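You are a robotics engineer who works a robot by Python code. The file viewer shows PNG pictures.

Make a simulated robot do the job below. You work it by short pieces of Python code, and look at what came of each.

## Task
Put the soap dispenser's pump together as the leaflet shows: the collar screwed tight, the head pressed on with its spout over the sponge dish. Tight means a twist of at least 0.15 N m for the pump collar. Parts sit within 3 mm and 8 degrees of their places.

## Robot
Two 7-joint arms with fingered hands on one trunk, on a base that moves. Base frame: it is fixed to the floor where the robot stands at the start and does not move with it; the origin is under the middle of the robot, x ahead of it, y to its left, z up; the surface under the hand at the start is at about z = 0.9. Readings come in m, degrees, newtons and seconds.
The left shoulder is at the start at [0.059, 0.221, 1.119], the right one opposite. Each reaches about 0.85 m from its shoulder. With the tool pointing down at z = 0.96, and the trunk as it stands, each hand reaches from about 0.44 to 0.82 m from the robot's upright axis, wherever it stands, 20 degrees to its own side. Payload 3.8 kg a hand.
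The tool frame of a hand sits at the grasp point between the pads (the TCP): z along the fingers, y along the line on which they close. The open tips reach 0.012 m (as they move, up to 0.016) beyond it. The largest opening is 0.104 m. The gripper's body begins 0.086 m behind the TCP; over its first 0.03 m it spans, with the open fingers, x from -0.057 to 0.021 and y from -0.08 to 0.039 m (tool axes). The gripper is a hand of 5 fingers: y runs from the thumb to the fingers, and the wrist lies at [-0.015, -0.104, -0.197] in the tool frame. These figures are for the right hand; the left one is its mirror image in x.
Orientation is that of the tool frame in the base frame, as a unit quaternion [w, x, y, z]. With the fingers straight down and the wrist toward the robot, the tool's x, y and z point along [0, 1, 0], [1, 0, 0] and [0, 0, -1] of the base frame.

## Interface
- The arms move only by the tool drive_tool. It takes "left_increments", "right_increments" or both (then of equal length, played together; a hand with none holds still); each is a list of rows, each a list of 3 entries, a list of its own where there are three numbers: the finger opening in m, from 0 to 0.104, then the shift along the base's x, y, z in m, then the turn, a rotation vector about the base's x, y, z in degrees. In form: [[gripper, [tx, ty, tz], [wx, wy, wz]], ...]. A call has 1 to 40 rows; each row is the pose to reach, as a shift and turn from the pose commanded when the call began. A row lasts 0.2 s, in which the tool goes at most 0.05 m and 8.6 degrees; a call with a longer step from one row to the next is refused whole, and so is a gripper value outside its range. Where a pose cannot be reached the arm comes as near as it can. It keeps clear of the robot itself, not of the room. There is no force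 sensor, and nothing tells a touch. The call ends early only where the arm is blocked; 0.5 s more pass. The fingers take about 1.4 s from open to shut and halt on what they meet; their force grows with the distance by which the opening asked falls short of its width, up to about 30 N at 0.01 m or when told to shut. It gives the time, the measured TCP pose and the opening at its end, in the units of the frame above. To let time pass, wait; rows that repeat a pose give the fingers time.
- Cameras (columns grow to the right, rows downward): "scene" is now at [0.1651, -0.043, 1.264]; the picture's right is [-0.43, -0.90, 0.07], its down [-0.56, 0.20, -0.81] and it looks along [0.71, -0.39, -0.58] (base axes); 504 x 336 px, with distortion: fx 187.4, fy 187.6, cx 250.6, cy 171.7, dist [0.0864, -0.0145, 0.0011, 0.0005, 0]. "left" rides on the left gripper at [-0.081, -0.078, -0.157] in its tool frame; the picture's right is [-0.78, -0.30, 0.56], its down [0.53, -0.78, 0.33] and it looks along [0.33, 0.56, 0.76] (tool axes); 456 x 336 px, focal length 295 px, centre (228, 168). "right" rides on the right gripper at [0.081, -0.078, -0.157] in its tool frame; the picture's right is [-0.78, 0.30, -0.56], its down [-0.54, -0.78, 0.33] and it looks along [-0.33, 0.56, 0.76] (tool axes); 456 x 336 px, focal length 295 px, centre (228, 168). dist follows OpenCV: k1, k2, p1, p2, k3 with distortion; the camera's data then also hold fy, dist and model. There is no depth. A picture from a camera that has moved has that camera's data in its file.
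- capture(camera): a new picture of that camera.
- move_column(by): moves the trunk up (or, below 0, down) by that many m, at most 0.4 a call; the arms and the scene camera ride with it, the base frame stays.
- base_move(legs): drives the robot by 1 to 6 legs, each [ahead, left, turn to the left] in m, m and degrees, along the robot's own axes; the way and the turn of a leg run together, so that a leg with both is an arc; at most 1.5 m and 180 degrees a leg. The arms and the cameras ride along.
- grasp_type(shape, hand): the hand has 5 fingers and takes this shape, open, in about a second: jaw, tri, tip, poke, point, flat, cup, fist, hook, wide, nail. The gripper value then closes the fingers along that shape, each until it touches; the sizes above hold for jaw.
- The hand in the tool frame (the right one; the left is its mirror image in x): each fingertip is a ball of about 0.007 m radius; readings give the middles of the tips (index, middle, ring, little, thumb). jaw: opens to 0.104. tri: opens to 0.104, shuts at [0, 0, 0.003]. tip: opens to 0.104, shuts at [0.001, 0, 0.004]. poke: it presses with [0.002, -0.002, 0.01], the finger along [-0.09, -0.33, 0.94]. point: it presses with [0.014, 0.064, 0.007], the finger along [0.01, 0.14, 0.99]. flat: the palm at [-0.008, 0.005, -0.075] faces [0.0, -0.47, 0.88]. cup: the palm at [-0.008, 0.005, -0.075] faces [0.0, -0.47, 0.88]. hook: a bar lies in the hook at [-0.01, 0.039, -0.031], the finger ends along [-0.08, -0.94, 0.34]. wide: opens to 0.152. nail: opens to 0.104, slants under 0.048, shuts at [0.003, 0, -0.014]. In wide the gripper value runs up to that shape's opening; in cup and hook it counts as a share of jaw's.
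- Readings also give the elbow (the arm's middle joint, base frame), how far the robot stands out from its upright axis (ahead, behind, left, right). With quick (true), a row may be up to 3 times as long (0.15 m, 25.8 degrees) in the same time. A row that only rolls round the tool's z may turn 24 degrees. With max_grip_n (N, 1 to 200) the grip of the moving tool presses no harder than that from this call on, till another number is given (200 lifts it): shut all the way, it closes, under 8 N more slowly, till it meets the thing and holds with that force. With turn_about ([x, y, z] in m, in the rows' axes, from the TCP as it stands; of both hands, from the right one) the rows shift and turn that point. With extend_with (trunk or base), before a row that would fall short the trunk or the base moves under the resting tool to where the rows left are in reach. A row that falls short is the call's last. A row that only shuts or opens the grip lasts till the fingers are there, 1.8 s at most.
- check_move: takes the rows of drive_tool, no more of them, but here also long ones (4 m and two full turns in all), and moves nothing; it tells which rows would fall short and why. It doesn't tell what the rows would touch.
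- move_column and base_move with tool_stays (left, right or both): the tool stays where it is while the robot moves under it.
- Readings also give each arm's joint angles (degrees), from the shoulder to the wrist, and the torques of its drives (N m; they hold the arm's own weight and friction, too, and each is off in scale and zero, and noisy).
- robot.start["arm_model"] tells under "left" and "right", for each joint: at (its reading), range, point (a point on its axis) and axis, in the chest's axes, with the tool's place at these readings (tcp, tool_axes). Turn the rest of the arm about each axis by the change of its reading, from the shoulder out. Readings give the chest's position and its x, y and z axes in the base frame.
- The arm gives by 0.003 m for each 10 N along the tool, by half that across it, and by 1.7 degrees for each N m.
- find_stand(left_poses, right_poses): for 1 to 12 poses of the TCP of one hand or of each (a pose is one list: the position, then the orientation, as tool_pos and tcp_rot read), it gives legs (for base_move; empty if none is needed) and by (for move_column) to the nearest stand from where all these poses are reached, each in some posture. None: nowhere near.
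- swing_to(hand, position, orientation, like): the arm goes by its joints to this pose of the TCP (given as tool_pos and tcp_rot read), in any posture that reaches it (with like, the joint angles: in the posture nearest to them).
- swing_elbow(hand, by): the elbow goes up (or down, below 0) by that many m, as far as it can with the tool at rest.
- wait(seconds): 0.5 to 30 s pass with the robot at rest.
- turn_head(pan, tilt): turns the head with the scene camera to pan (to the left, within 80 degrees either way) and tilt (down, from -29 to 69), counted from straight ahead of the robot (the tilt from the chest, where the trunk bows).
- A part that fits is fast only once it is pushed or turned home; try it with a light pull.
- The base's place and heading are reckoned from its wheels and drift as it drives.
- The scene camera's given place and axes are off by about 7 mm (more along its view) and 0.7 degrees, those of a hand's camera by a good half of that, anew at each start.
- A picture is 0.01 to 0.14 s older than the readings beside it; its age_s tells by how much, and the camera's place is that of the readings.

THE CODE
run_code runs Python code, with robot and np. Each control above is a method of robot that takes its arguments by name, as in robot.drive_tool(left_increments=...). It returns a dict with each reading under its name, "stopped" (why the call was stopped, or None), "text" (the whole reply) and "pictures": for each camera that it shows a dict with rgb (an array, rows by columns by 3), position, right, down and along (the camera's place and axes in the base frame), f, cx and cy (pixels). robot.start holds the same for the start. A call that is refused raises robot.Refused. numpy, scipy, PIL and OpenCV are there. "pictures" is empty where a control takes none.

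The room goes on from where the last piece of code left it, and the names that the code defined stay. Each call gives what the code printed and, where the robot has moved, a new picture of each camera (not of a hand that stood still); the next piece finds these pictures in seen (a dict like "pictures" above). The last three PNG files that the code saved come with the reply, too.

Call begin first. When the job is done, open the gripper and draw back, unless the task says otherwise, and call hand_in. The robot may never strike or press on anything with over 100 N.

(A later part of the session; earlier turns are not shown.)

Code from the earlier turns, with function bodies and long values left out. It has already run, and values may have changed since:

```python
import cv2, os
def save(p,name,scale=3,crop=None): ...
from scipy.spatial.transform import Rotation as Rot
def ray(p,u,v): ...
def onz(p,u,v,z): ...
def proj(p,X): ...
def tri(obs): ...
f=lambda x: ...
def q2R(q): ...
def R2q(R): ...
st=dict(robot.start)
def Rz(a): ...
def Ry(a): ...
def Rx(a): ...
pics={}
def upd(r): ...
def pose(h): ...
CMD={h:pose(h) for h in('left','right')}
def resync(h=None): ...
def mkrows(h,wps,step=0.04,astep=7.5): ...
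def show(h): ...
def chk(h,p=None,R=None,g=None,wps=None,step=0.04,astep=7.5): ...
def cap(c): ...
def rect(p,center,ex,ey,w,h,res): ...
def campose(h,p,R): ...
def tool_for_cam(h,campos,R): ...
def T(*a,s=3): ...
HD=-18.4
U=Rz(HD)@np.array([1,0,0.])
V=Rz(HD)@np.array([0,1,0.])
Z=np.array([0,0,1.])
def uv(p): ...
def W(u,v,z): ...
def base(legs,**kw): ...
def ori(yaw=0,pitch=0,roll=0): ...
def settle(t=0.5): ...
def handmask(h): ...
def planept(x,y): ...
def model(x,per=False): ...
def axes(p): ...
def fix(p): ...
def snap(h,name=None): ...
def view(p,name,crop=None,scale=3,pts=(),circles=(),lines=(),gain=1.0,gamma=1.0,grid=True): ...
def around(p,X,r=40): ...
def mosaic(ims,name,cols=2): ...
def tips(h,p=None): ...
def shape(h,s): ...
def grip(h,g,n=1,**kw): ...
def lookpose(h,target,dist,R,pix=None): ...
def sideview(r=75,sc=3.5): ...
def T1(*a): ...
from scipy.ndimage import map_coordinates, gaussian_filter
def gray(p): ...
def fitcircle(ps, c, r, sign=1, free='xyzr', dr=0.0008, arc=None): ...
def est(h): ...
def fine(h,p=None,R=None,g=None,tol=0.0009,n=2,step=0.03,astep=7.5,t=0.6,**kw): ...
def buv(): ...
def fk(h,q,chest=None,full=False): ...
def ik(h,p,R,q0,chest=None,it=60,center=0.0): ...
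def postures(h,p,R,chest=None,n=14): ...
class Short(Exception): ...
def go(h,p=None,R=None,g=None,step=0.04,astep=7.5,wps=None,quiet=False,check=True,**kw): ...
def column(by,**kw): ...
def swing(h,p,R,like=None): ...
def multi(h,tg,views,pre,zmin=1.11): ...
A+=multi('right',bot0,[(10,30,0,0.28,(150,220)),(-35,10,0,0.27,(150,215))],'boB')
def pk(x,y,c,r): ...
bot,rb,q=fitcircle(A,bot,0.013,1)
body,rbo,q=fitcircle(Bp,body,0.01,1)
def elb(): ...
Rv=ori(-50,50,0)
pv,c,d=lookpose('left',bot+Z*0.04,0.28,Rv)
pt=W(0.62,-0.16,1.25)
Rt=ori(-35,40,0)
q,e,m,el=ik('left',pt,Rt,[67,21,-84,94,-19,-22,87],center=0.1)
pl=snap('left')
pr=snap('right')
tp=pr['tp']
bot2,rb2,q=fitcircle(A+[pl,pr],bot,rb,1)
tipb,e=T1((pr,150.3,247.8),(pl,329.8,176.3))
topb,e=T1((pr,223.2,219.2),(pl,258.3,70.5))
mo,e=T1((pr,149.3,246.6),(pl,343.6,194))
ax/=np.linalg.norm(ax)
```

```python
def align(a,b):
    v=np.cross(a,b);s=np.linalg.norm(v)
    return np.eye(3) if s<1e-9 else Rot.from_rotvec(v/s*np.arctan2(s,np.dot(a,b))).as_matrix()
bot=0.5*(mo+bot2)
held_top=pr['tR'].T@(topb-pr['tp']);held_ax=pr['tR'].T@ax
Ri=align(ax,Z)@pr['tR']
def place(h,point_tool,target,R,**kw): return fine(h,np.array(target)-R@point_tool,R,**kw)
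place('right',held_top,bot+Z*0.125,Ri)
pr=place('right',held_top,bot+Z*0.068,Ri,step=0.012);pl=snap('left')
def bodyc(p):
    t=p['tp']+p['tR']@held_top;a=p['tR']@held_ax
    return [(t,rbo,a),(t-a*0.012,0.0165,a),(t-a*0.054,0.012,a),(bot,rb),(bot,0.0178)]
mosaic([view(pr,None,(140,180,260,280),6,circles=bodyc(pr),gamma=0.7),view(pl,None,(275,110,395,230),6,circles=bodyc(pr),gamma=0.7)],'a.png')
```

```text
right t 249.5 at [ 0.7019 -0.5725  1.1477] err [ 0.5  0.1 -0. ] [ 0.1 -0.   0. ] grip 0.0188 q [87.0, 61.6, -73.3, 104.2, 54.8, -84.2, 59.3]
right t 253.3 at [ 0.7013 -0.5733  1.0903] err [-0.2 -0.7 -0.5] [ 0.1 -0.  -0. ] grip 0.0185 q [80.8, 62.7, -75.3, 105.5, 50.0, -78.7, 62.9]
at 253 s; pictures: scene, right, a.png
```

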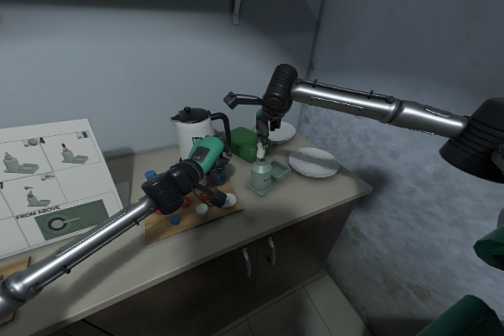

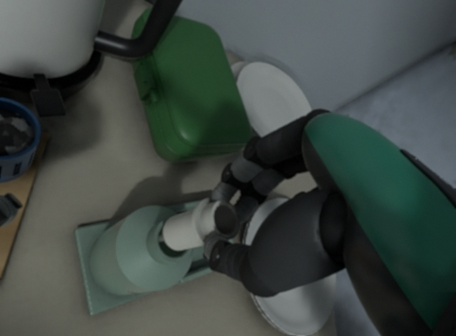

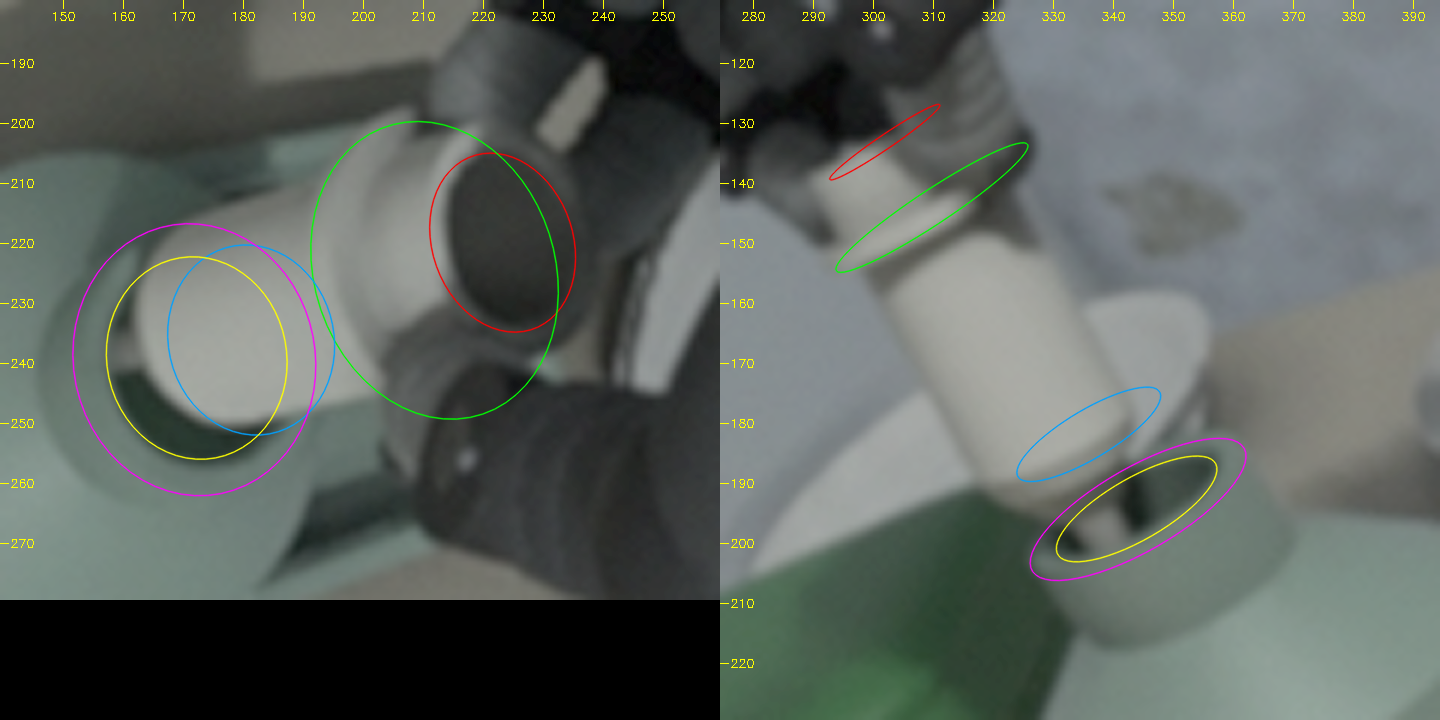

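```python
bb,e=T1((pr,176.2,233.6),(pl,330.6,185.3));print(uv(bb),e,uv(bb-bot))
topb,e=T1((pr,224.8,219.3),(pl,301.5,132.3));print(uv(topb),e)
ax=topb-bb;ax/=np.linalg.norm(ax);print(uv(ax),np.degrees(np.arccos(ax[2])))
print(st['right_fingertips'])
held_top=pr['tR'].T@(topb-pr['tp']);held_ax=pr['tR'].T@ax;held_bb=pr['tR'].T@(bb-pr['tp'])
Ri=align(ax,(ax+Z*2)/np.linalg.norm(ax+Z*2))@pr['tR']
pr=place('right',held_bb,bot+Z*0.006,Ri,n=1,t=0.5);pl=snap('left')
mosaic([view(pr,None,(140,180,260,280),6,circles=bodyc(pr),gamma=0.7),view(pl,None,(275,110,395,230),6,circles=bodyc(pr),gamma=0.7)],'a.png')
```

```text
[ 0.7012 -0.5647  1.0387] [0.0005, 0.0005] [0.001  0.0051 0.0144]
[ 0.7001 -0.5709  1.0927] [0.0, 0.0]
[-0.02   -0.1137  0.9933] 6.629190266146796
[[0.0089, 0.0167, 0.0043], [-0.0089, 0.0137, 0.005], [-0.0238, -0.0039, -0.0661], [-0.0371, -0.0063, -0.0695], [0.0009, -0.0183, 0.0029]]
right t 257.5 at [ 0.7019 -0.5747  1.0818] err [ 0.9 -0.2 -0.6] [-0.2  0.1 -0. ] grip 0.0179 q [80.7, 60.8, -76.9, 105.2, 46.4, -81.4, 62.5]
at 258 s; pictures: scene, right, a.png
```

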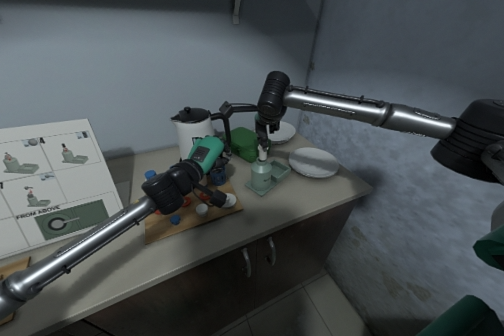

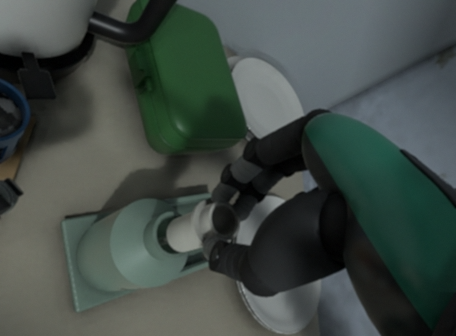

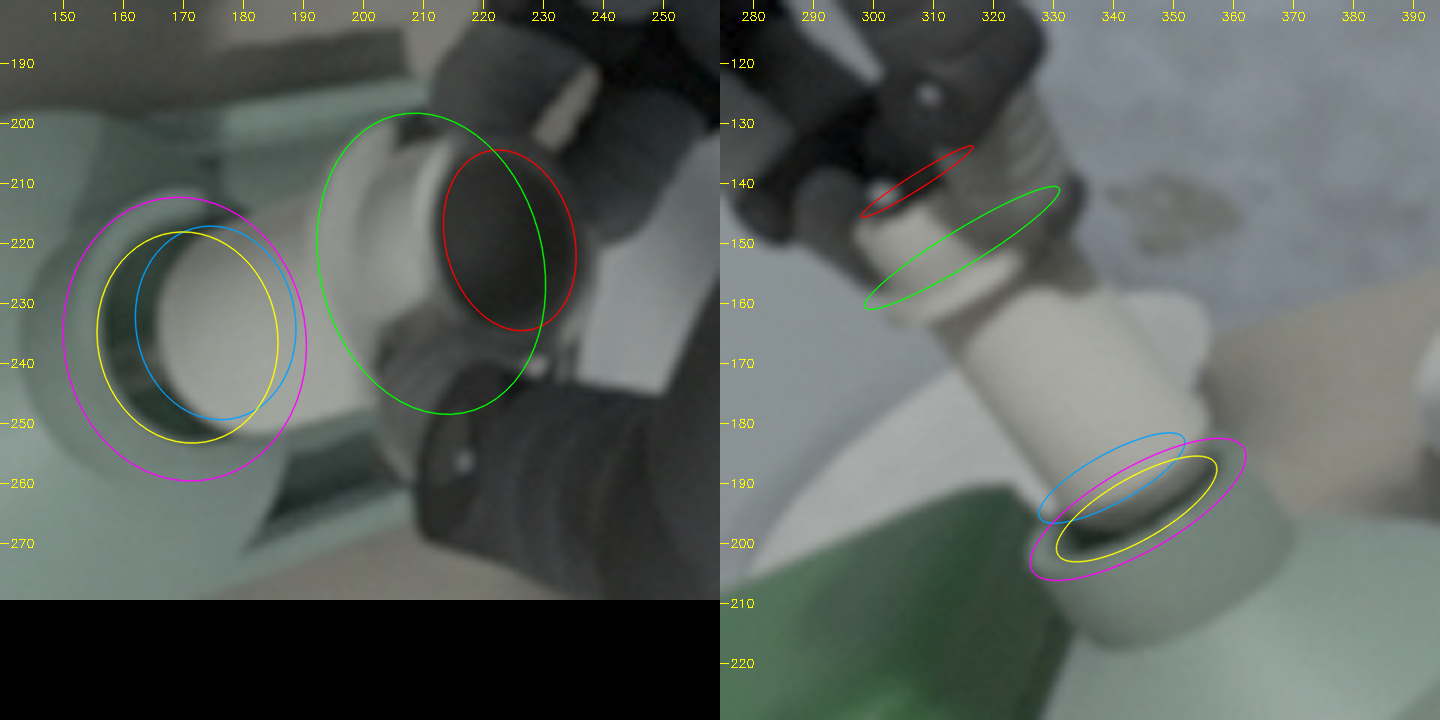

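```python
topb,e=T1((pr,224,219.5),(pl,309,142));print(uv(topb),e,uv(topb-bot))
bb,e=T1((pr,179,235.5),(pl,343,190));print(uv(bb),e,uv(bb-bot))
d=(bot-topb)*[1,1,0]
p0=CMD['right'][0]
go('right',wps=[(p0+d*0.7-Z*0.002,None,None),(p0+d-Z*0.022,None,None)],step=0.004);settle()
pr=snap('right');pl=snap('left')
cc=[(bot,rb),(bot,0.0178)]
mosaic([view(pr,None,(140,180,260,280),6,circles=cc,gamma=0.7),view(pl,None,(275,110,395,230),6,circles=cc,gamma=0.7)],'a.png')
```

```text
[ 0.7016 -0.5735  1.0813] [0.0002, 0.0002] [ 0.0014 -0.0037  0.057 ]
[ 0.7008 -0.5741  1.0271] [0.0009, 0.0009] [ 0.0007 -0.0043  0.0028]
right t 261.3 pos [ 0.4832 -0.7642  1.0594] err mm [-0.3 -1.7 -1. ] rot err [-0.2  0.2  0. ] grip 0.0179 q [78.5, 60.8, -77.7, 105.6, 44.3, -79.8, 64.4]
at 262 s; pictures: scene, right, a.png
```

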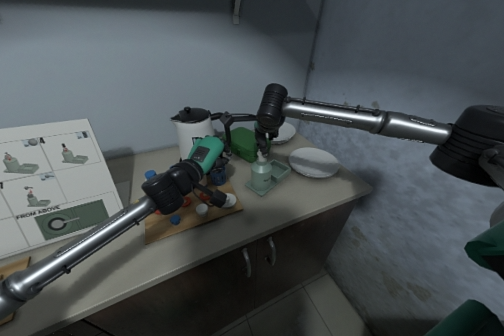

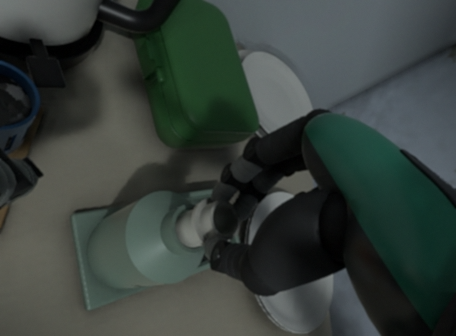

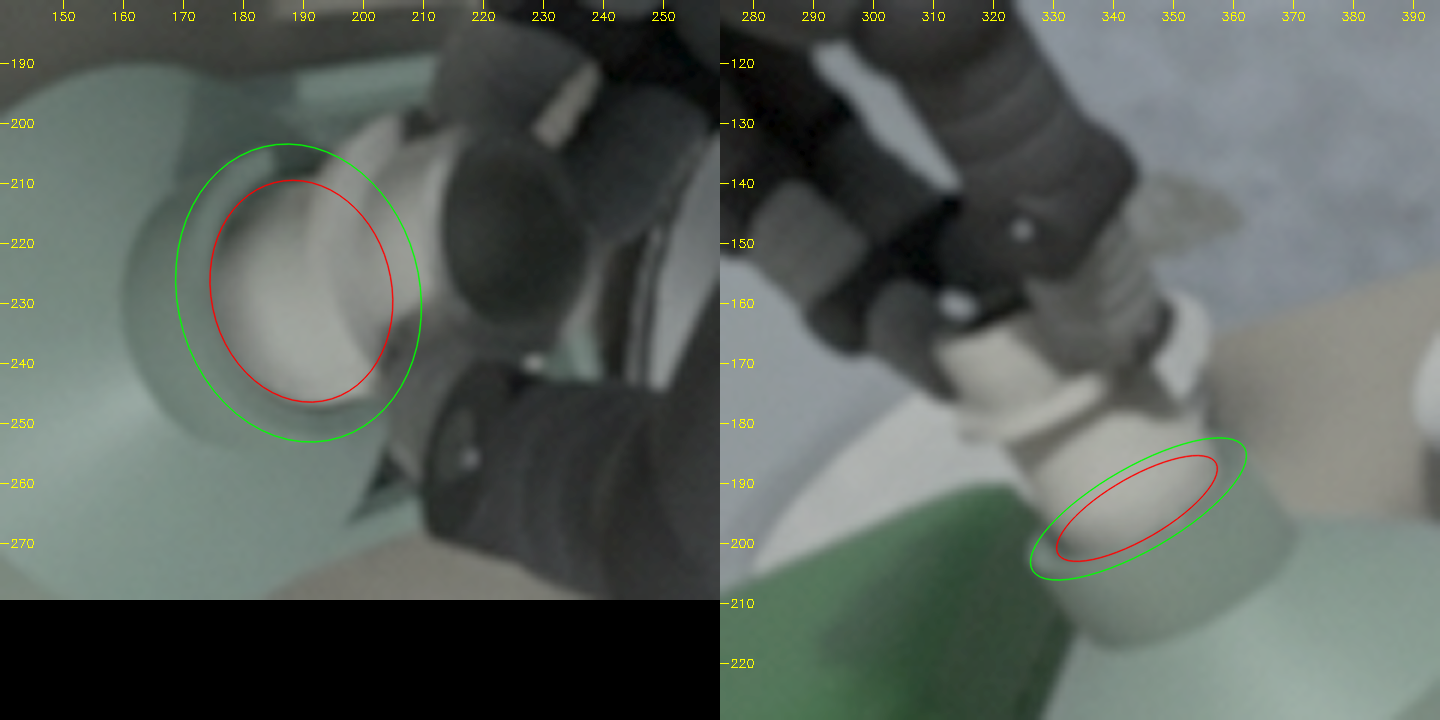

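```python
go('right',CMD['right'][0]-Z*0.022,step=0.004);settle()
pl1=snap('left')
grip('right',0.045,2)
go('right',CMD['right'][0]+Z*0.05,step=0.015);settle()
pr=snap('right','in_r');pl=snap('left','in_l')
mosaic([view(pl1,None,(295,150,385,230),6,circles=cc,gamma=0.7),view(pl,None,(295,150,385,230),6,circles=cc,gamma=0.7),view(pr,None,around(pr,bot,42),6,circles=cc,gamma=0.7)],'a.png',3)
```

```text
right t 265.4 pos [ 0.4836 -0.7619  1.039 ] err mm [0.1 0.6 0.6] rot err [-0.3 -0.   0. ] grip 0.0178 q [77.3, 60.5, -80.1, 105.1, 42.3, -77.5, 66.6]
right grip 0.0447 [[0.0085, 0.0288, 0.0042], [-0.0095, 0.0296, 0.0037], [-0.0246, -0.0071, -0.056], [-0.0358, -0.0081, -0.0626], [-0.0003, -0.03, 0.0033]] None
right t 268.9 pos [ 0.4819 -0.7634  1.0866] err mm [-1.6 -0.9 -1.8] rot err [-0.1  0.1  0. ] grip 0.0447 q [80.8, 60.7, -76.5, 105.8, 46.5, -82.2, 62.6]
at 269 s; pictures: scene, right, a.png
```

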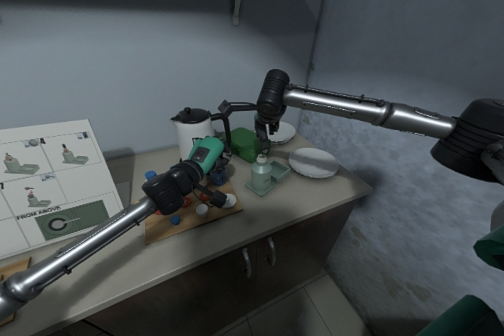

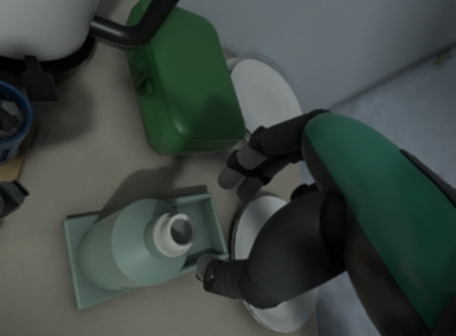

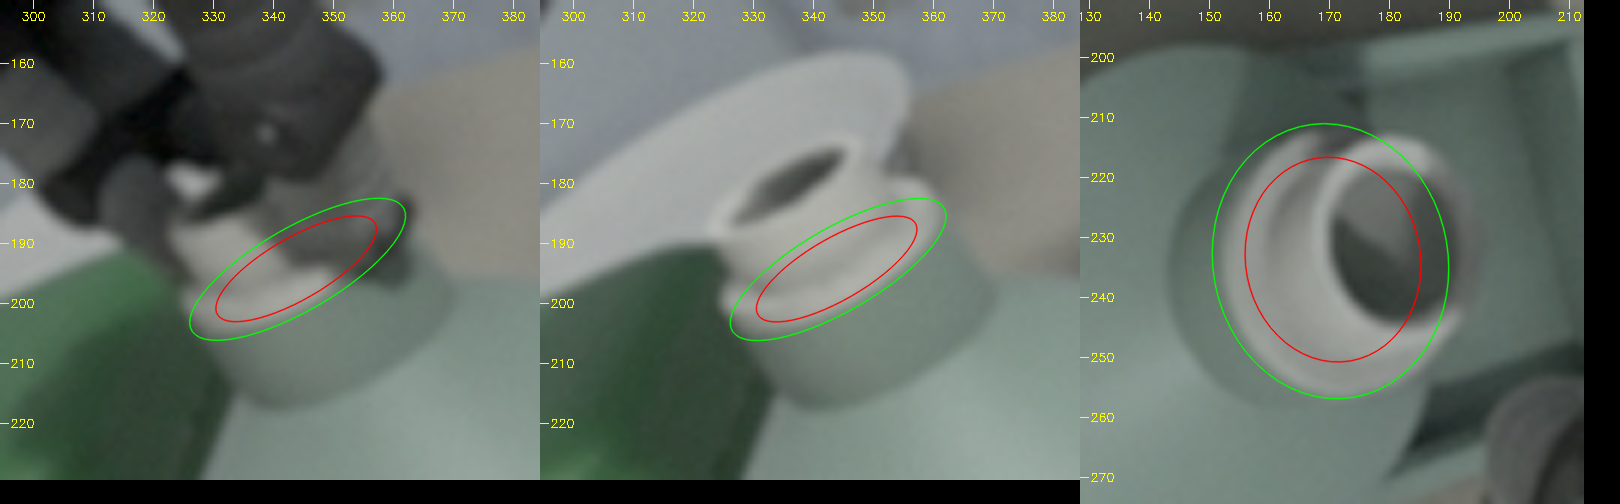

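```python
btop,r_,q=fitcircle([pr,pl],bot+Z*0.014,0.0097,1);print(uv(btop),r_,q,uv(btop-bot))
h=pics['h20_55']
for n,(x,y) in dict(door1=(265,745),door2=(140,860),wall=(300,712),bin=(335,738),cab=(385,760)).items(): print(n,uv(onz(h,x/1.5,(y-504)/1.5,0)))
ball0=W(0.596,0.247,0.924)
cp,cR=np.array(st['chest position']),np.array(st['chest axes']).T
b=buv()
for bu,bv,bh in((0.12,0.25,0),(0.12,0.15,15),(0.12,0.30,0)):
    cR2=Rz(bh)@cR;cp2=W(bu,bv,0)+Rz(bh)@(cp-W(b[0],b[1],0))
    for n,p in(('ball',ball0),('spring',W(0.662,0.129,0.935)),('collar',W(0.675,0.176,0.925))):
        for yaw in(0,20):
            q,e,m,el=ik('right',p,ori(yaw+bh),st['right_joint angles'],(cp2,cR2),center=0.1);print(bu,bv,bh,n,yaw,q.round(),round(e,4),round(m),uv(el))
```

```text
[ 0.6992 -0.5696  1.0392] 0.009443602045386848 0.688 [-0.0009  0.0003  0.0148]
door1 [0.2898 1.005  0.    ]
door2 [-0.3894  1.0031  0.    ]
wall [0.5419 1.0053 0.    ]
bin [ 0.5328  0.7444 -0.    ]
cab [0.5852 0.4625 0.    ]
0.12 0.25 0 ball 0 [ 64.  27. -86. 102.  28. -79.  80.] 0.0 36 [ 0.3821 -0.0772  1.1495]
0.12 0.25 0 ball 20 [ 62.  32. -83. 104.  33. -65.  58.] 0.0 40 [ 0.3692 -0.1024  1.1489]
0.12 0.25 0 spring 0 [ 65.  41. -80.  98.  36. -66.  65.] 0.0 46 [ 0.3537 -0.1417  1.1703]
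0.12 0.25 0 spring 20 [ 64.  45. -78.  97.  47. -54.  40.] 0.0 47 [ 0.343  -0.1566  1.1743]
0.12 0.25 0 collar 0 [ 65.  32. -81.  91.  34. -67.  67.] 0.0 48 [ 0.3759 -0.1017  1.1612]
0.12 0.25 0 collar 20 [ 65.  36. -79.  91.  44. -55.  42.] 0.0 53 [ 0.3666 -0.1193  1.1638]
0.12 0.15 15 ball 0 [ 64.  31. -84. 104.  28. -77.  77.] 0.0 38 [ 0.455  -0.1194  1.1521]
0.12 0.15 15 ball 20 [ 62.  36. -82. 104.  35. -63.  55.] 0.0 40 [ 0.4481 -0.1452  1.153 ]
0.12 0.15 15 spring 0 [ 63.  50. -79. 106.  36. -65.  64.] 0.0 38 [ 0.428  -0.2086  1.1768]
0.12 0.15 15 spring 20 [ 62.  53. -78. 104.  48. -52.  38.] 0.0 40 [ 0.4203 -0.2237  1.183 ]
0.12 0.15 15 collar 0 [ 64.  40. -80.  97.  35. -66.  65.] 0.0 47 [ 0.4465 -0.1643  1.1654]
0.12 0.15 15 collar 20 [ 63.  44. -79.  96.  46. -53.  40.] 0.0 48 [ 0.4406 -0.1814  1.1698]
0.12 0.3 0 ball 0 [ 63.  36. -84. 108.  28. -76.  77.] 0.0 36 [ 0.3616 -0.0688  1.1534]
0.12 0.3 0 ball 20 [ 61.  41. -81. 108.  35. -62.  55.] 0.0 36 [ 0.3469 -0.0907  1.156 ]
0.12 0.3 0 spring 0 [ 64.  48. -78. 100.  38. -62.  61.] 0.0 44 [ 0.3311 -0.1206  1.1777]
0.12 0.3 0 spring 20 [ 64.  51. -77.  98.  52. -50.  34.] 0.0 46 [ 0.3215 -0.1319  1.1833]
0.12 0.3 0 collar 0 [ 64.  39. -79.  94.  36. -64.  63.] 0.0 50 [ 0.3566 -0.0853  1.1663]
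0.12 0.3 0 collar 20 [ 64.  43. -78.  93.  48. -52.  37.] 0.0 51 [ 0.3473 -0.0996  1.1706]
at 269 s; pictures: none, as the robot has not moved
```

```python
def rel(a,l,z):
    x,y,h=st['robot x, y, heading'];return np.array([x,y,0])+Rz(h)@np.array([a,l,z])
def goto_stand(u,v,h=0):
    for k in range(2):
        x,y,hh=st['robot x, y, heading'];d=Rz(hh).T@(W(u,v,0)-[x,y,0]);dh=HD+h-hh
        if k and np.linalg.norm(d)<0.015 and abs(dh)<2: break
        legs=[[float(d[0]),float(d[1]),0]]
        if abs(dh)>1.5: legs.append([0,0,float(dh)])
        base(legs)
    print(buv())
go('right',rel(0.50,-0.25,1.17),ori(0,0,0))
go('left',wps=[(pv+Z*0.06-U*0.03+V*0.05,Rv,None),(rel(0.48,0.10,1.19),ori(-30,35,0),None)])
goto_stand(0.13,0.20)
upd(robot.turn_head(pan=0,tilt=42))
```

```text
right t 272.5 pos [ 0.4473 -0.6962  1.1723] err mm [-4.2  4.   2.3] rot err [-0.1 -0.2  0.1] grip 0.045 q [87.4, 67.5, -68.8, 115.2, 68.7, -80.3, 46.2]
left t 274.7 pos [ 0.5452 -0.3626  1.1914] err mm [-0.7 -0.   1.4] rot err [-0.2 -0.  -0.1] grip 0.0001 q [78.9, 70.9, -72.8, 134.6, 37.3, -40.7, 56.6]
base [0.1807, 0.1591, -18.3] [0.559, 0.392, 0.554, 0.554]
[  0.1212   0.208  -18.3   ]
at 279 s; pictures: scene, right, left
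```

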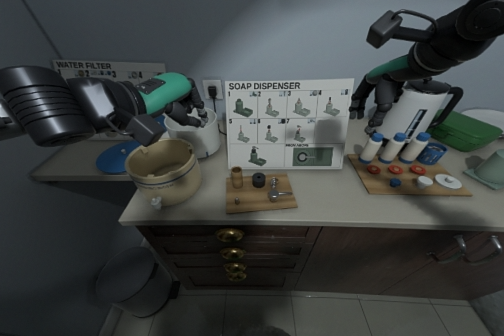

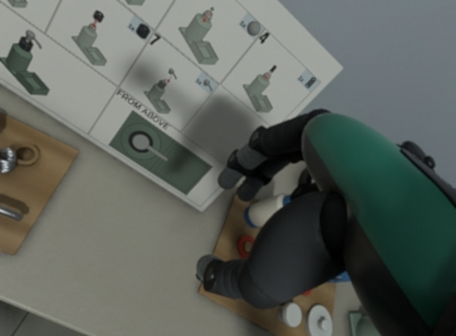

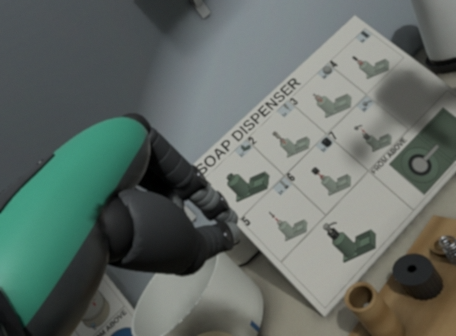

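```python
for yaw in(-30,-40,-50,-60):
    for z in(0.924,1.05):
        q,e,m,el=ik('right',W(0.596,0.247,z),ori(yaw),st['right_joint angles'],center=0.1);print(yaw,z,q.round(),round(e,4),round(m),uv(el))
go('left',rel(0.45,0.33,1.19),ori(-20,35,0))
print(chk('right',wps=[(W(0.60,0.15,1.08),ori(-20),None),(W(0.596,0.247,1.03),ori(-45),None),(W(0.596,0.247,0.924),ori(-45),None)]))
```

```text
-30 0.924 [ 71.   8. -93.  87.  35. -97. 110.] 0.0 18 [ 0.4169 -0.0293  1.1685]
-30 1.05 [ 97.   9. -99.  94.  61. -97. 115.] 0.0 18 [ 0.4356 -0.0333  1.2957]
-40 0.924 [  73.    5.  -94.   82.   39. -101.  119.] 0.0 14 [ 0.4197 -0.0103  1.1756]
-40 1.05 [  99.    5. -102.   89.   67.  -99.  123.] 0.0 16 [ 0.435  -0.0132  1.3065]
-50 0.924 [  74.    1.  -95.   76.   44. -104.  126.] 0.0 11 [0.4207 0.0085 1.1816]
-50 1.05 [ 101.    1. -105.   84.   73. -101.  130.] 0.0 14 [0.4331 0.0065 1.3151]
-60 0.924 [  75.   -3.  -96.   70.   49. -106.  134.] 0.0 9 [0.42   0.0269 1.1862]
-60 1.05 [ 103.   -2. -107.   78.   80. -103.  137.] 0.0 12 [0.4301 0.0253 1.3208]
left t 283.2 pos [0.7138 0.3334 1.1907] err mm [2.2 2.4 0.7] rot err [-0.1 -0.  -0.2] grip 0.0001 q [73.8, 110.6, -71.7, 130.0, 96.3, -14.7, -0.6]
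every row is in reach
at 283 s; pictures: scene, left
```

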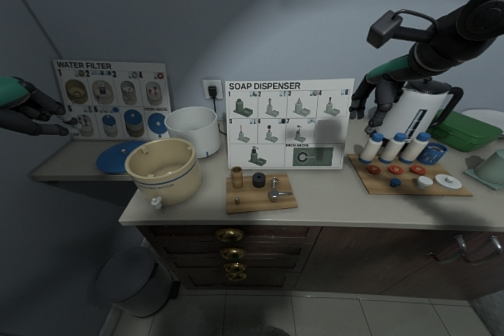

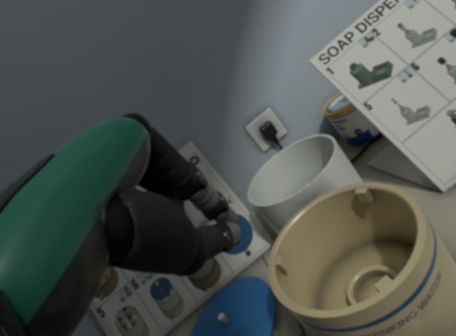

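```python
grip('right',0.035)
PB=[]
go('right',W(0.60,0.17,1.05),ori(15,20));settle(0.7);PB.append(snap('right'))
go('right',W(0.59,0.20,1.03),ori(-15,0));settle(0.7);PB.append(snap('right'))
Rb=ori(-45)
go('right',W(0.596,0.247,1.02),Rb);settle(0.7);PB.append(snap('right'))
mosaic([view(p,None,around(p,ball0,30),8,circles=[(ball0,0.006,'v')],gamma=0.7) for p in PB],'a.png',3)
```

```text
right grip 0.0341 [[0.0093, 0.0258, 0.0049], [-0.0089, 0.0251, 0.0032], [-0.0248, -0.0068, -0.0543], [-0.0363, -0.0079, -0.0611], [0.0001, -0.0248, 0.0032]] None
right t 289.2 pos [ 0.6265 -0.0264  1.0505] err mm [3.5 1.7 0.5] rot err [0.4 0.  0. ] grip 0.0367 q [71.9, 45.4, -83.4, 125.5, 20.6, -69.6, 74.0]
right t 291.4 pos [0.6266 0.0049 1.0316] err mm [3.6 1.4 1.6] rot err [ 0.3  0.  -0. ] grip 0.0367 q [72.0, 23.3, -77.8, 107.5, 36.1, -100.8, 89.5]
right t 293.4 pos [0.6468 0.0467 1.0204] err mm [3.3 0.5 0.4] rot err [0.2 0.2 0.2] grip 0.0367 q [76.0, 3.8, -82.0, 85.0, 40.5, -114.2, 115.6]
at 294 s; pictures: scene, right, a.png
```

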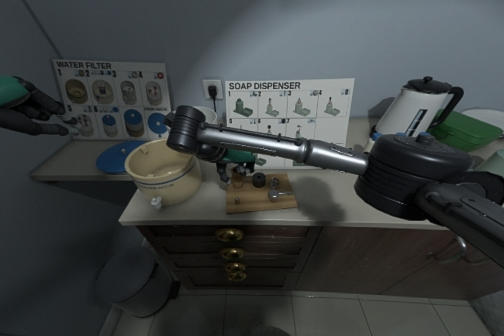

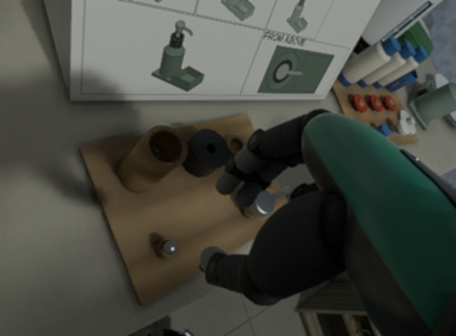

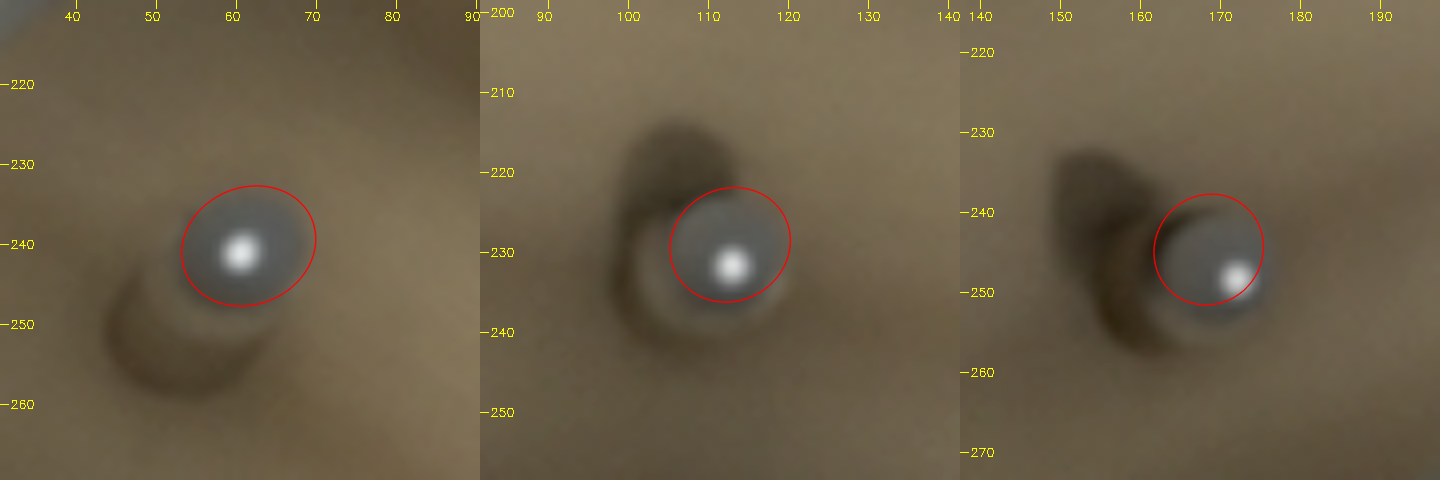

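```python
def ballpix(p,X,r=0.006):
    u=proj(p,X);rp=r*295/np.linalg.norm(X-p['position']);w=int(rp*1.8)+2
    x0,y0=int(u[0])-w,int(u[1])-w
    if x0<0 or y0<0 or x0+2*w>=456 or y0+2*w>=336: return None
    im=gaussian_filter(p['rgb'][y0:y0+2*w+1,x0:x0+2*w+1].astype(float),(0.6,0.6,0))
    s=(im[...,2]+3)/(im[...,0]+3);lo=np.percentile(s,25);hi=np.percentile(s,93)
    m=np.clip((s-(lo+hi)/2)/(hi-lo)*3+0.5,0,1)
    n,lab=cv2.connectedComponents((m>0.1).astype(np.uint8));m=m*(lab==lab[w,w])
    yy,xx=np.mgrid[:2*w+1,:2*w+1];return x0+(xx*m).sum()/m.sum(),y0+(yy*m).sum()/m.sum(),np.sqrt(m.sum()/np.pi)/rp*r
old=[]
for p in [pics[n] for n in('cl0','cl1','cl4','cl5','cl6','cr6')]:
    o=ballpix(p,ball0);print(o)
    if o: old.append((p,o[0],o[1]))
X,e=tri(old);print('old',uv(X),e)
new=[(p,*ballpix(p,ball0)[:2]) for p in PB];print([ballpix(p,ball0) for p in PB])
X2,e=tri(new);print('new',uv(X2),e)
print([uv(onz(p,u,v,X[2])) for p,u,v in new])
```

```text
(np.float64(306.2047525137802), np.float64(254.69769484320852), np.float64(0.006288257541157549))
(np.float64(340.05144762694357), np.float64(315.5448485796686), np.float64(0.00692417149330494))
(np.float64(329.2090254969762), np.float64(269.0640535642827), np.float64(0.006468608502762975))
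(np.float64(353.6474223154394), np.float64(314.48144803601747), np.float64(0.006829907453869462))
(np.float64(270.141569471572), np.float64(306.6017593566236), np.float64(0.006406320246924438))
(np.float64(26.533791797418615), np.float64(194.58210709037158), np.float64(0.006405960588871557))
old [0.5947 0.2467 0.9256] [0.0006, 0.0007, 0.0006, 0.0003, 0.0001, 0.0006]
[(np.float64(61.1653243552036), np.float64(240.50840508639456), np.float64(0.0066886483632829456)), (np.float64(112.29428808246819), np.float64(230.18494481594118), np.float64(0.006607142939586667)), (np.float64(170.16528151352733), np.float64(247.20896389850745), np.float64(0.006383160975604387))]
new [0.594  0.2473 0.9264] [0.0005, 0.0006, 0.0006]
[array([0.5947, 0.2469, 0.9256]), array([0.5946, 0.2475, 0.9256]), array([0.5935, 0.247 , 0.9256])]
at 294 s; pictures: none, as the robot has not moved
```

```python
ball=W(0.5938,0.2472,0.9256)
def elbow(h,by):
    upd(robot.swing_elbow(hand=h,by=by));settle();print(st[h+'_joint angles'],uv(st[h+'_elbow']))
elbow('right',0.06);resync('right')
grip('right',0.028)
Rb=ori(-45);gb=ball+Z*0.004-Rb[:,1]*0.001
p=fine('right',gb+Z*0.028,Rb,step=0.02)
print(ballpix(p,ball),proj(p,ball))
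view(p,'a.png',(100,60,330,300),4,circles=[(t,0.007,'v') for t in tips('right',p)]+[(ball,0.006,'v')],gamma=0.6)
```

```text
[90.1, 3.9, -97.4, 84.9, 58.8, -104.1, 124.3] [ 0.4384 -0.0047  1.2632]
right grip 0.027 [[0.0091, 0.0225, 0.004], [-0.0089, 0.0213, 0.0039], [-0.0248, -0.0068, -0.0543], [-0.0372, -0.0076, -0.0624], [-0.0006, -0.0221, 0.0031]] None
right t 304.1 at [0.5929 0.2471 0.957 ] err [-0.2 -0.8 -0.6] [ 0.1  0.2 -0.1] grip 0.0288 q [85.2, 3.0, -102.1, 83.4, 55.6, -99.9, 127.9]
(np.float64(201.04422821822587), np.float64(227.19107327891558), np.float64(0.005919033356541608)) [201.2652 226.5129]
at 304 s; pictures: scene, right, a.png
```

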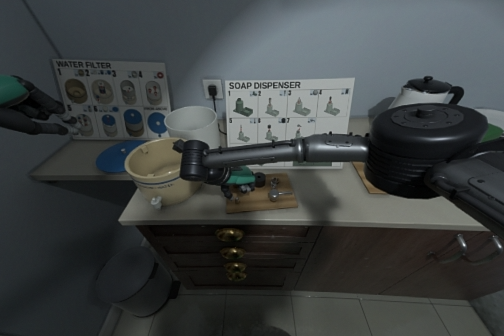

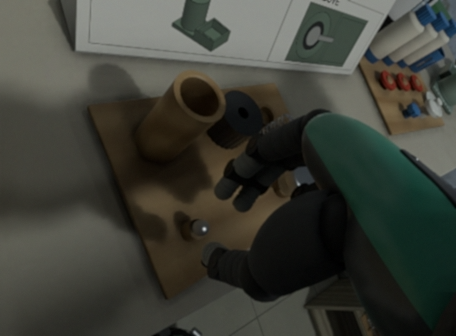

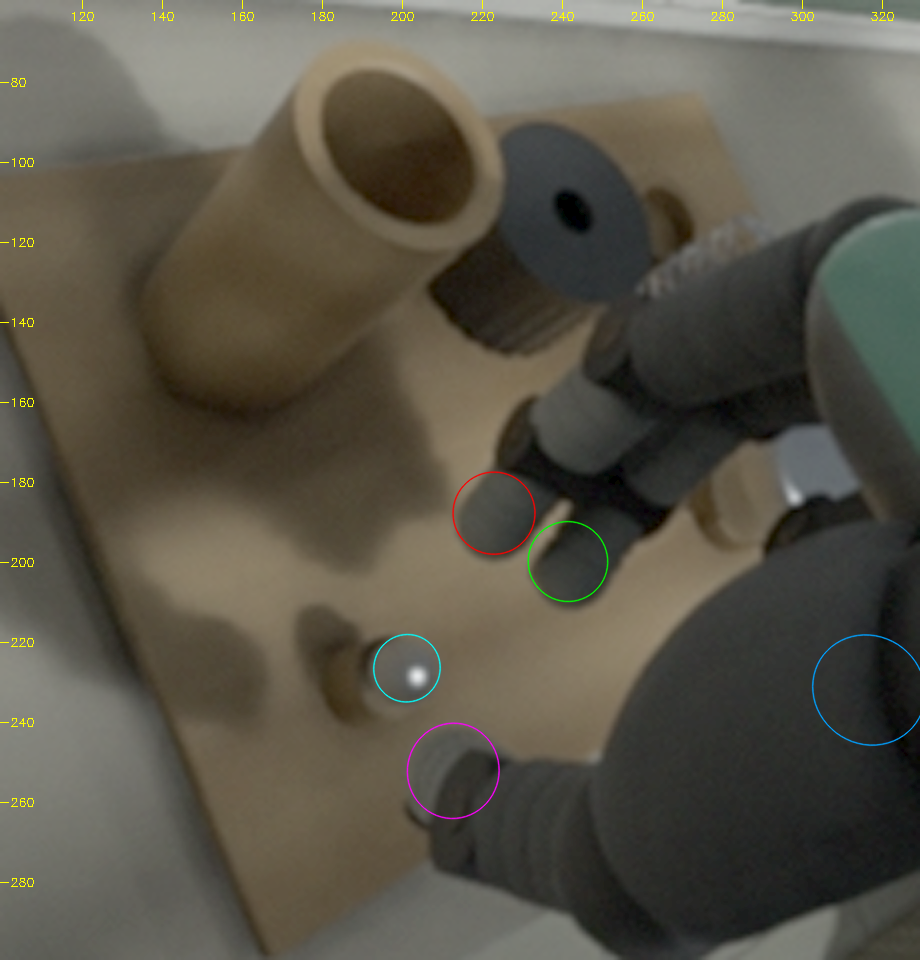

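```python
p=fine('right',gb,Rb,step=0.008,tol=0.0007)
grip('right',0.018,2);settle();p=snap('right');print(uv(p['tp']),p['tR'].T@(ball-p['tp']))
print(ballpix(p,ball),proj(p,ball))
view(p,'a.png',(180,170,270,270),9,circles=[(t,0.007,'v') for t in tips('right',p)]+[(ball,0.006,'v')],gamma=0.6)
```

```text
right t 310.1 at [0.5935 0.2483 0.9298] err [0.4 0.4 0.2] [-0.1 -0.3  0.4] grip 0.0288 q [82.6, 2.2, -103.9, 81.4, 52.9, -97.6, 128.4]
right grip 0.0172 [[0.0081, 0.0164, 0.0045], [-0.0085, 0.0155, 0.0038], [-0.0248, -0.0068, -0.0543], [-0.0372, -0.0076, -0.0624], [-0.0001, -0.0168, 0.003]] None
[0.5935 0.2483 0.9298] [-0.0006  0.001   0.0042]
(np.float64(222.3373879364901), np.float64(220.16662517825995), np.float64(0.006032179249644273)) [223.3204 219.4956]
at 312 s; pictures: scene, right, a.png
```

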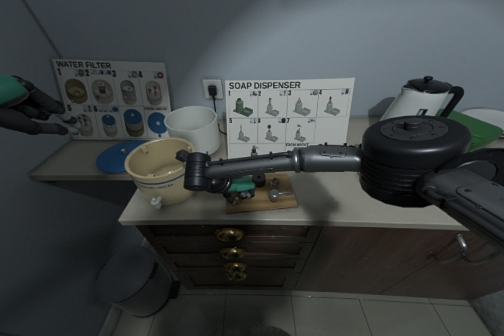

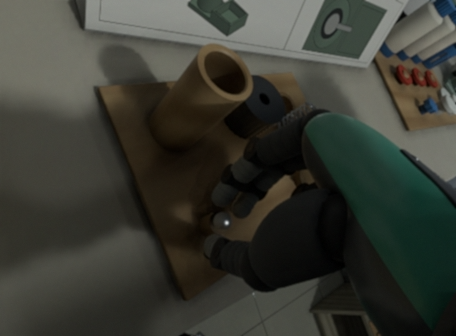

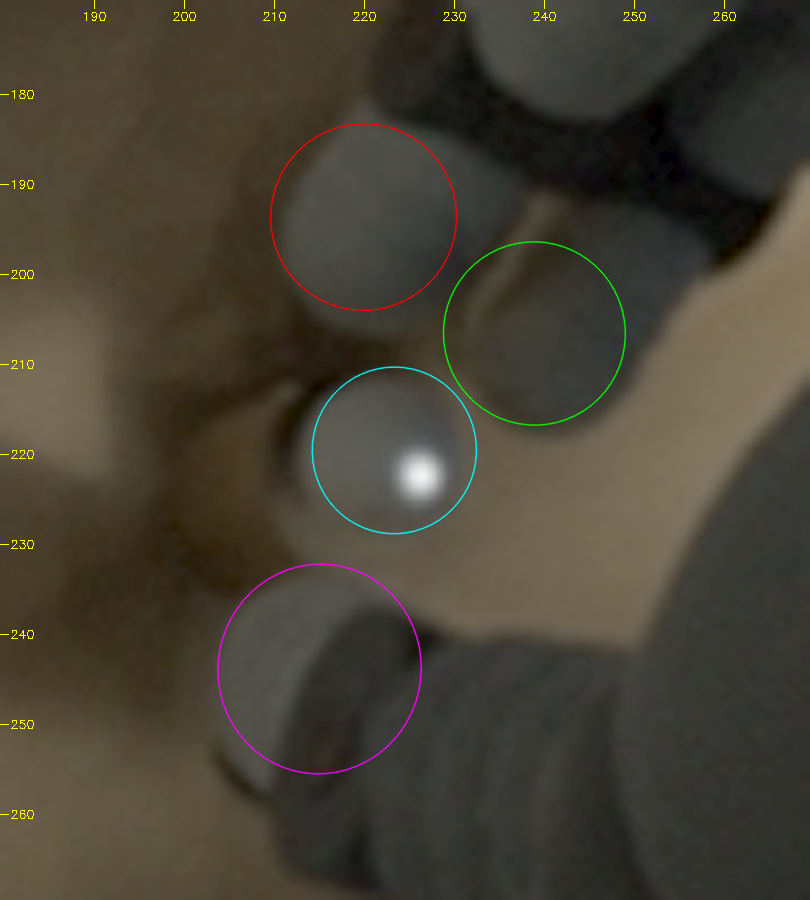

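```python
go('right',CMD['right'][0]-Z*0.001+Rb[:,0]*0.0005);settle()
grip('right',0.0,1,max_grip_n=4);settle();p1=snap('right')
go('right',CMD['right'][0]+Z*0.015,step=0.004);settle();p2=snap('right');print(st['right_fingertips'])
mosaic([view(p,None,(170,170,270,270),7,gamma=0.6) for p in(p1,p2)],'a.png')
```

```text
right t 314.4 pos [0.6414 0.0473 0.9285] err mm [-0.1 -0.9 -0.1] rot err [-0.2 -0.3  0.5] grip 0.0169 q [82.4, 2.3, -104.0, 81.4, 52.8, -97.4, 128.4]
right grip 0.0058 [[0.0082, 0.0094, 0.0043], [-0.0093, 0.0067, 0.0039], [-0.0249, -0.0066, -0.057], [-0.0356, -0.0073, -0.0628], [0.0001, -0.0117, 0.0037]] None
right t 317.8 pos [0.6405 0.0498 0.9435] err mm [-1.   1.6 -0.1] rot err [-0.2 -0.3  0.5] grip 0.0045 q [83.5, 2.6, -102.6, 82.5, 53.5, -99.0, 128.0]
[[0.0092, 0.0063, 0.0024], [-0.0094, 0.004, 0.0031], [-0.0244, -0.0061, -0.0608], [-0.0357, -0.0064, -0.0669], [0.0002, -0.0062, 0.002]]
at 318 s; pictures: scene, right, a.png
```

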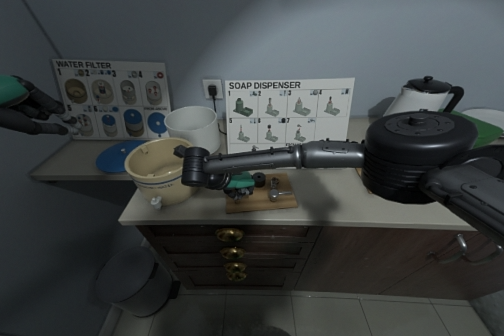

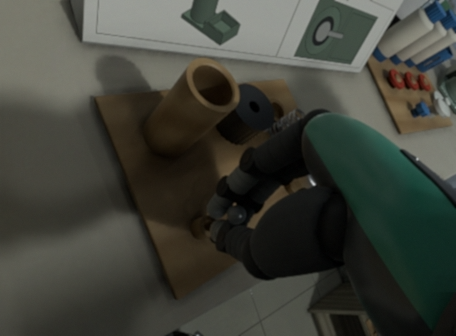

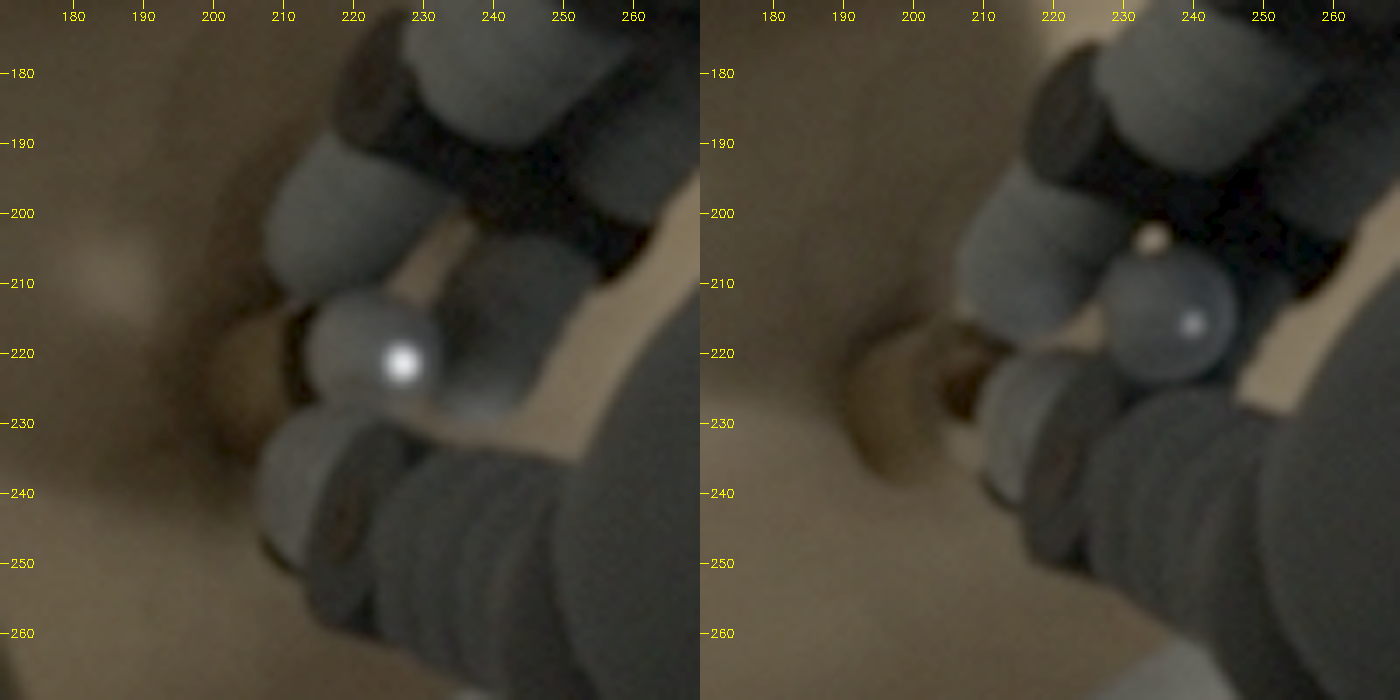

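```python
o,d=ray(p2,237,214.5);ot=p2['tR'].T@(o-p2['tp']);dt=p2['tR'].T@d
for x in(0.002,0,-0.002,-0.004):
    X=ot+dt*(x-ot[0])/dt[0];print(X,[round(float(np.linalg.norm(X-np.array(t))),4) for t in np.array(st['right_fingertips'])[[0,1,4]]])
settle(2);p3=snap('right');print(st['right_fingertips'])
mosaic([view(p,None,(190,180,270,260),9,gamma=0.5) for p in(p2,p3)],'a.png')
```

```text
[ 0.002  -0.0017 -0.016 ] [0.0214, 0.023, 0.0187]
[ 0.      0.0003 -0.0124] [0.0185, 0.0185, 0.0158]
[-0.002   0.0023 -0.0088] [0.0164, 0.0142, 0.0139]
[-0.004   0.0043 -0.0052] [0.0154, 0.0099, 0.0134]
[[0.008, 0.0053, 0.0025], [-0.0083, 0.0033, 0.0033], [-0.0253, -0.0048, -0.0622], [-0.0359, -0.0066, -0.0676], [0.0002, -0.0062, 0.002]]
at 322 s; pictures: scene, a.png
```

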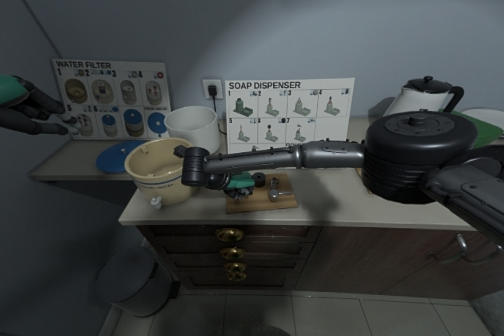

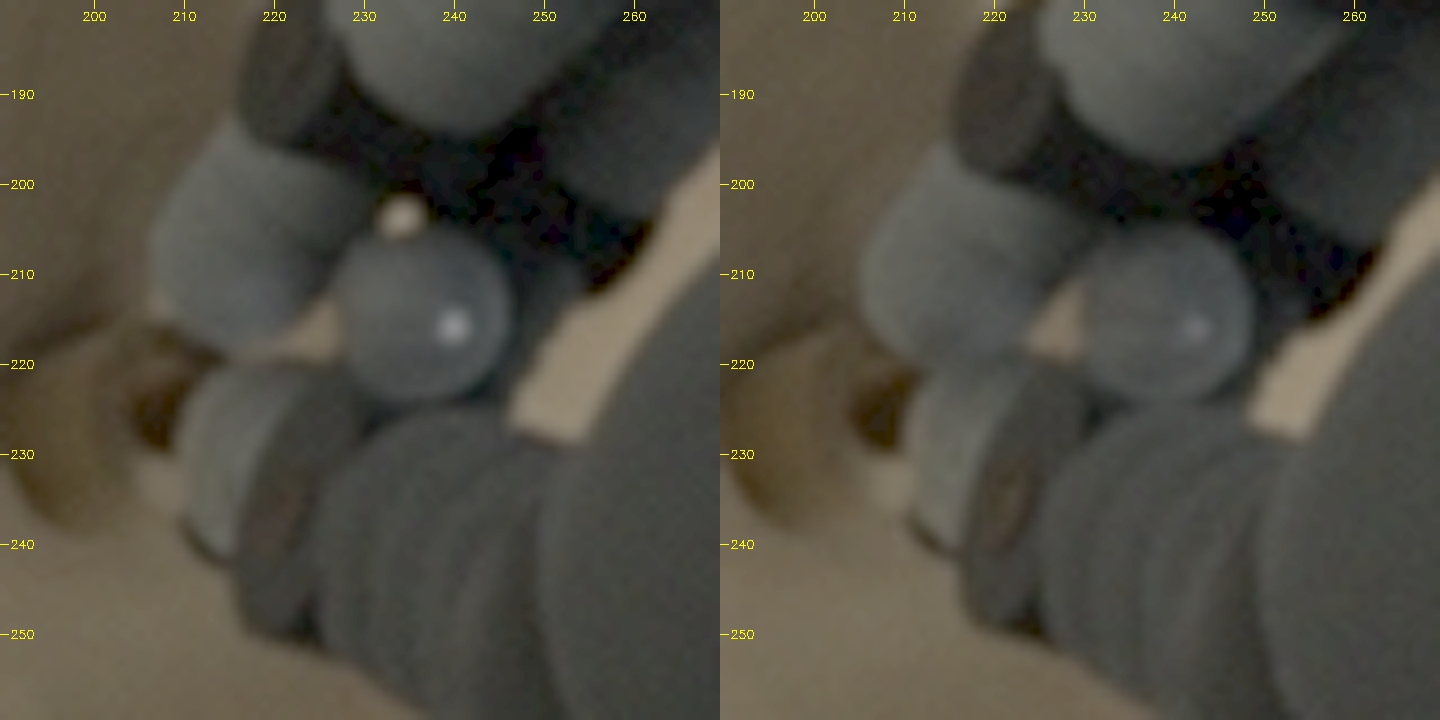

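```python
settle(3);p4=snap('right');print(st['right_fingertips'])
go('right',CMD['right'][0]+Z*0.03,step=0.004);settle(1);p5=snap('right');print(st['right_fingertips'])
mosaic([view(p,None,(190,180,270,260),6,gamma=0.5) for p in(p3,p4,p5)],'a.png',3)
```

```text
[[0.008, 0.0053, 0.0025], [-0.0083, 0.0033, 0.0033], [-0.0253, -0.0048, -0.0622], [-0.0359, -0.0066, -0.0676], [0.0002, -0.0062, 0.002]]
right t 329.2 pos [0.6407 0.0457 0.9734] err mm [-0.8 -2.5 -0.2] rot err [-0.2 -0.3  0.5] grip 0.0 q [86.0, 3.7, -100.9, 84.8, 55.4, -101.1, 127.2]
[[0.008, 0.0053, 0.0025], [-0.0083, 0.0033, 0.0033], [-0.0253, -0.0048, -0.0622], [-0.0359, -0.0066, -0.0676], [0.0002, -0.0062, 0.002]]
at 330 s; pictures: scene, right, a.png
```

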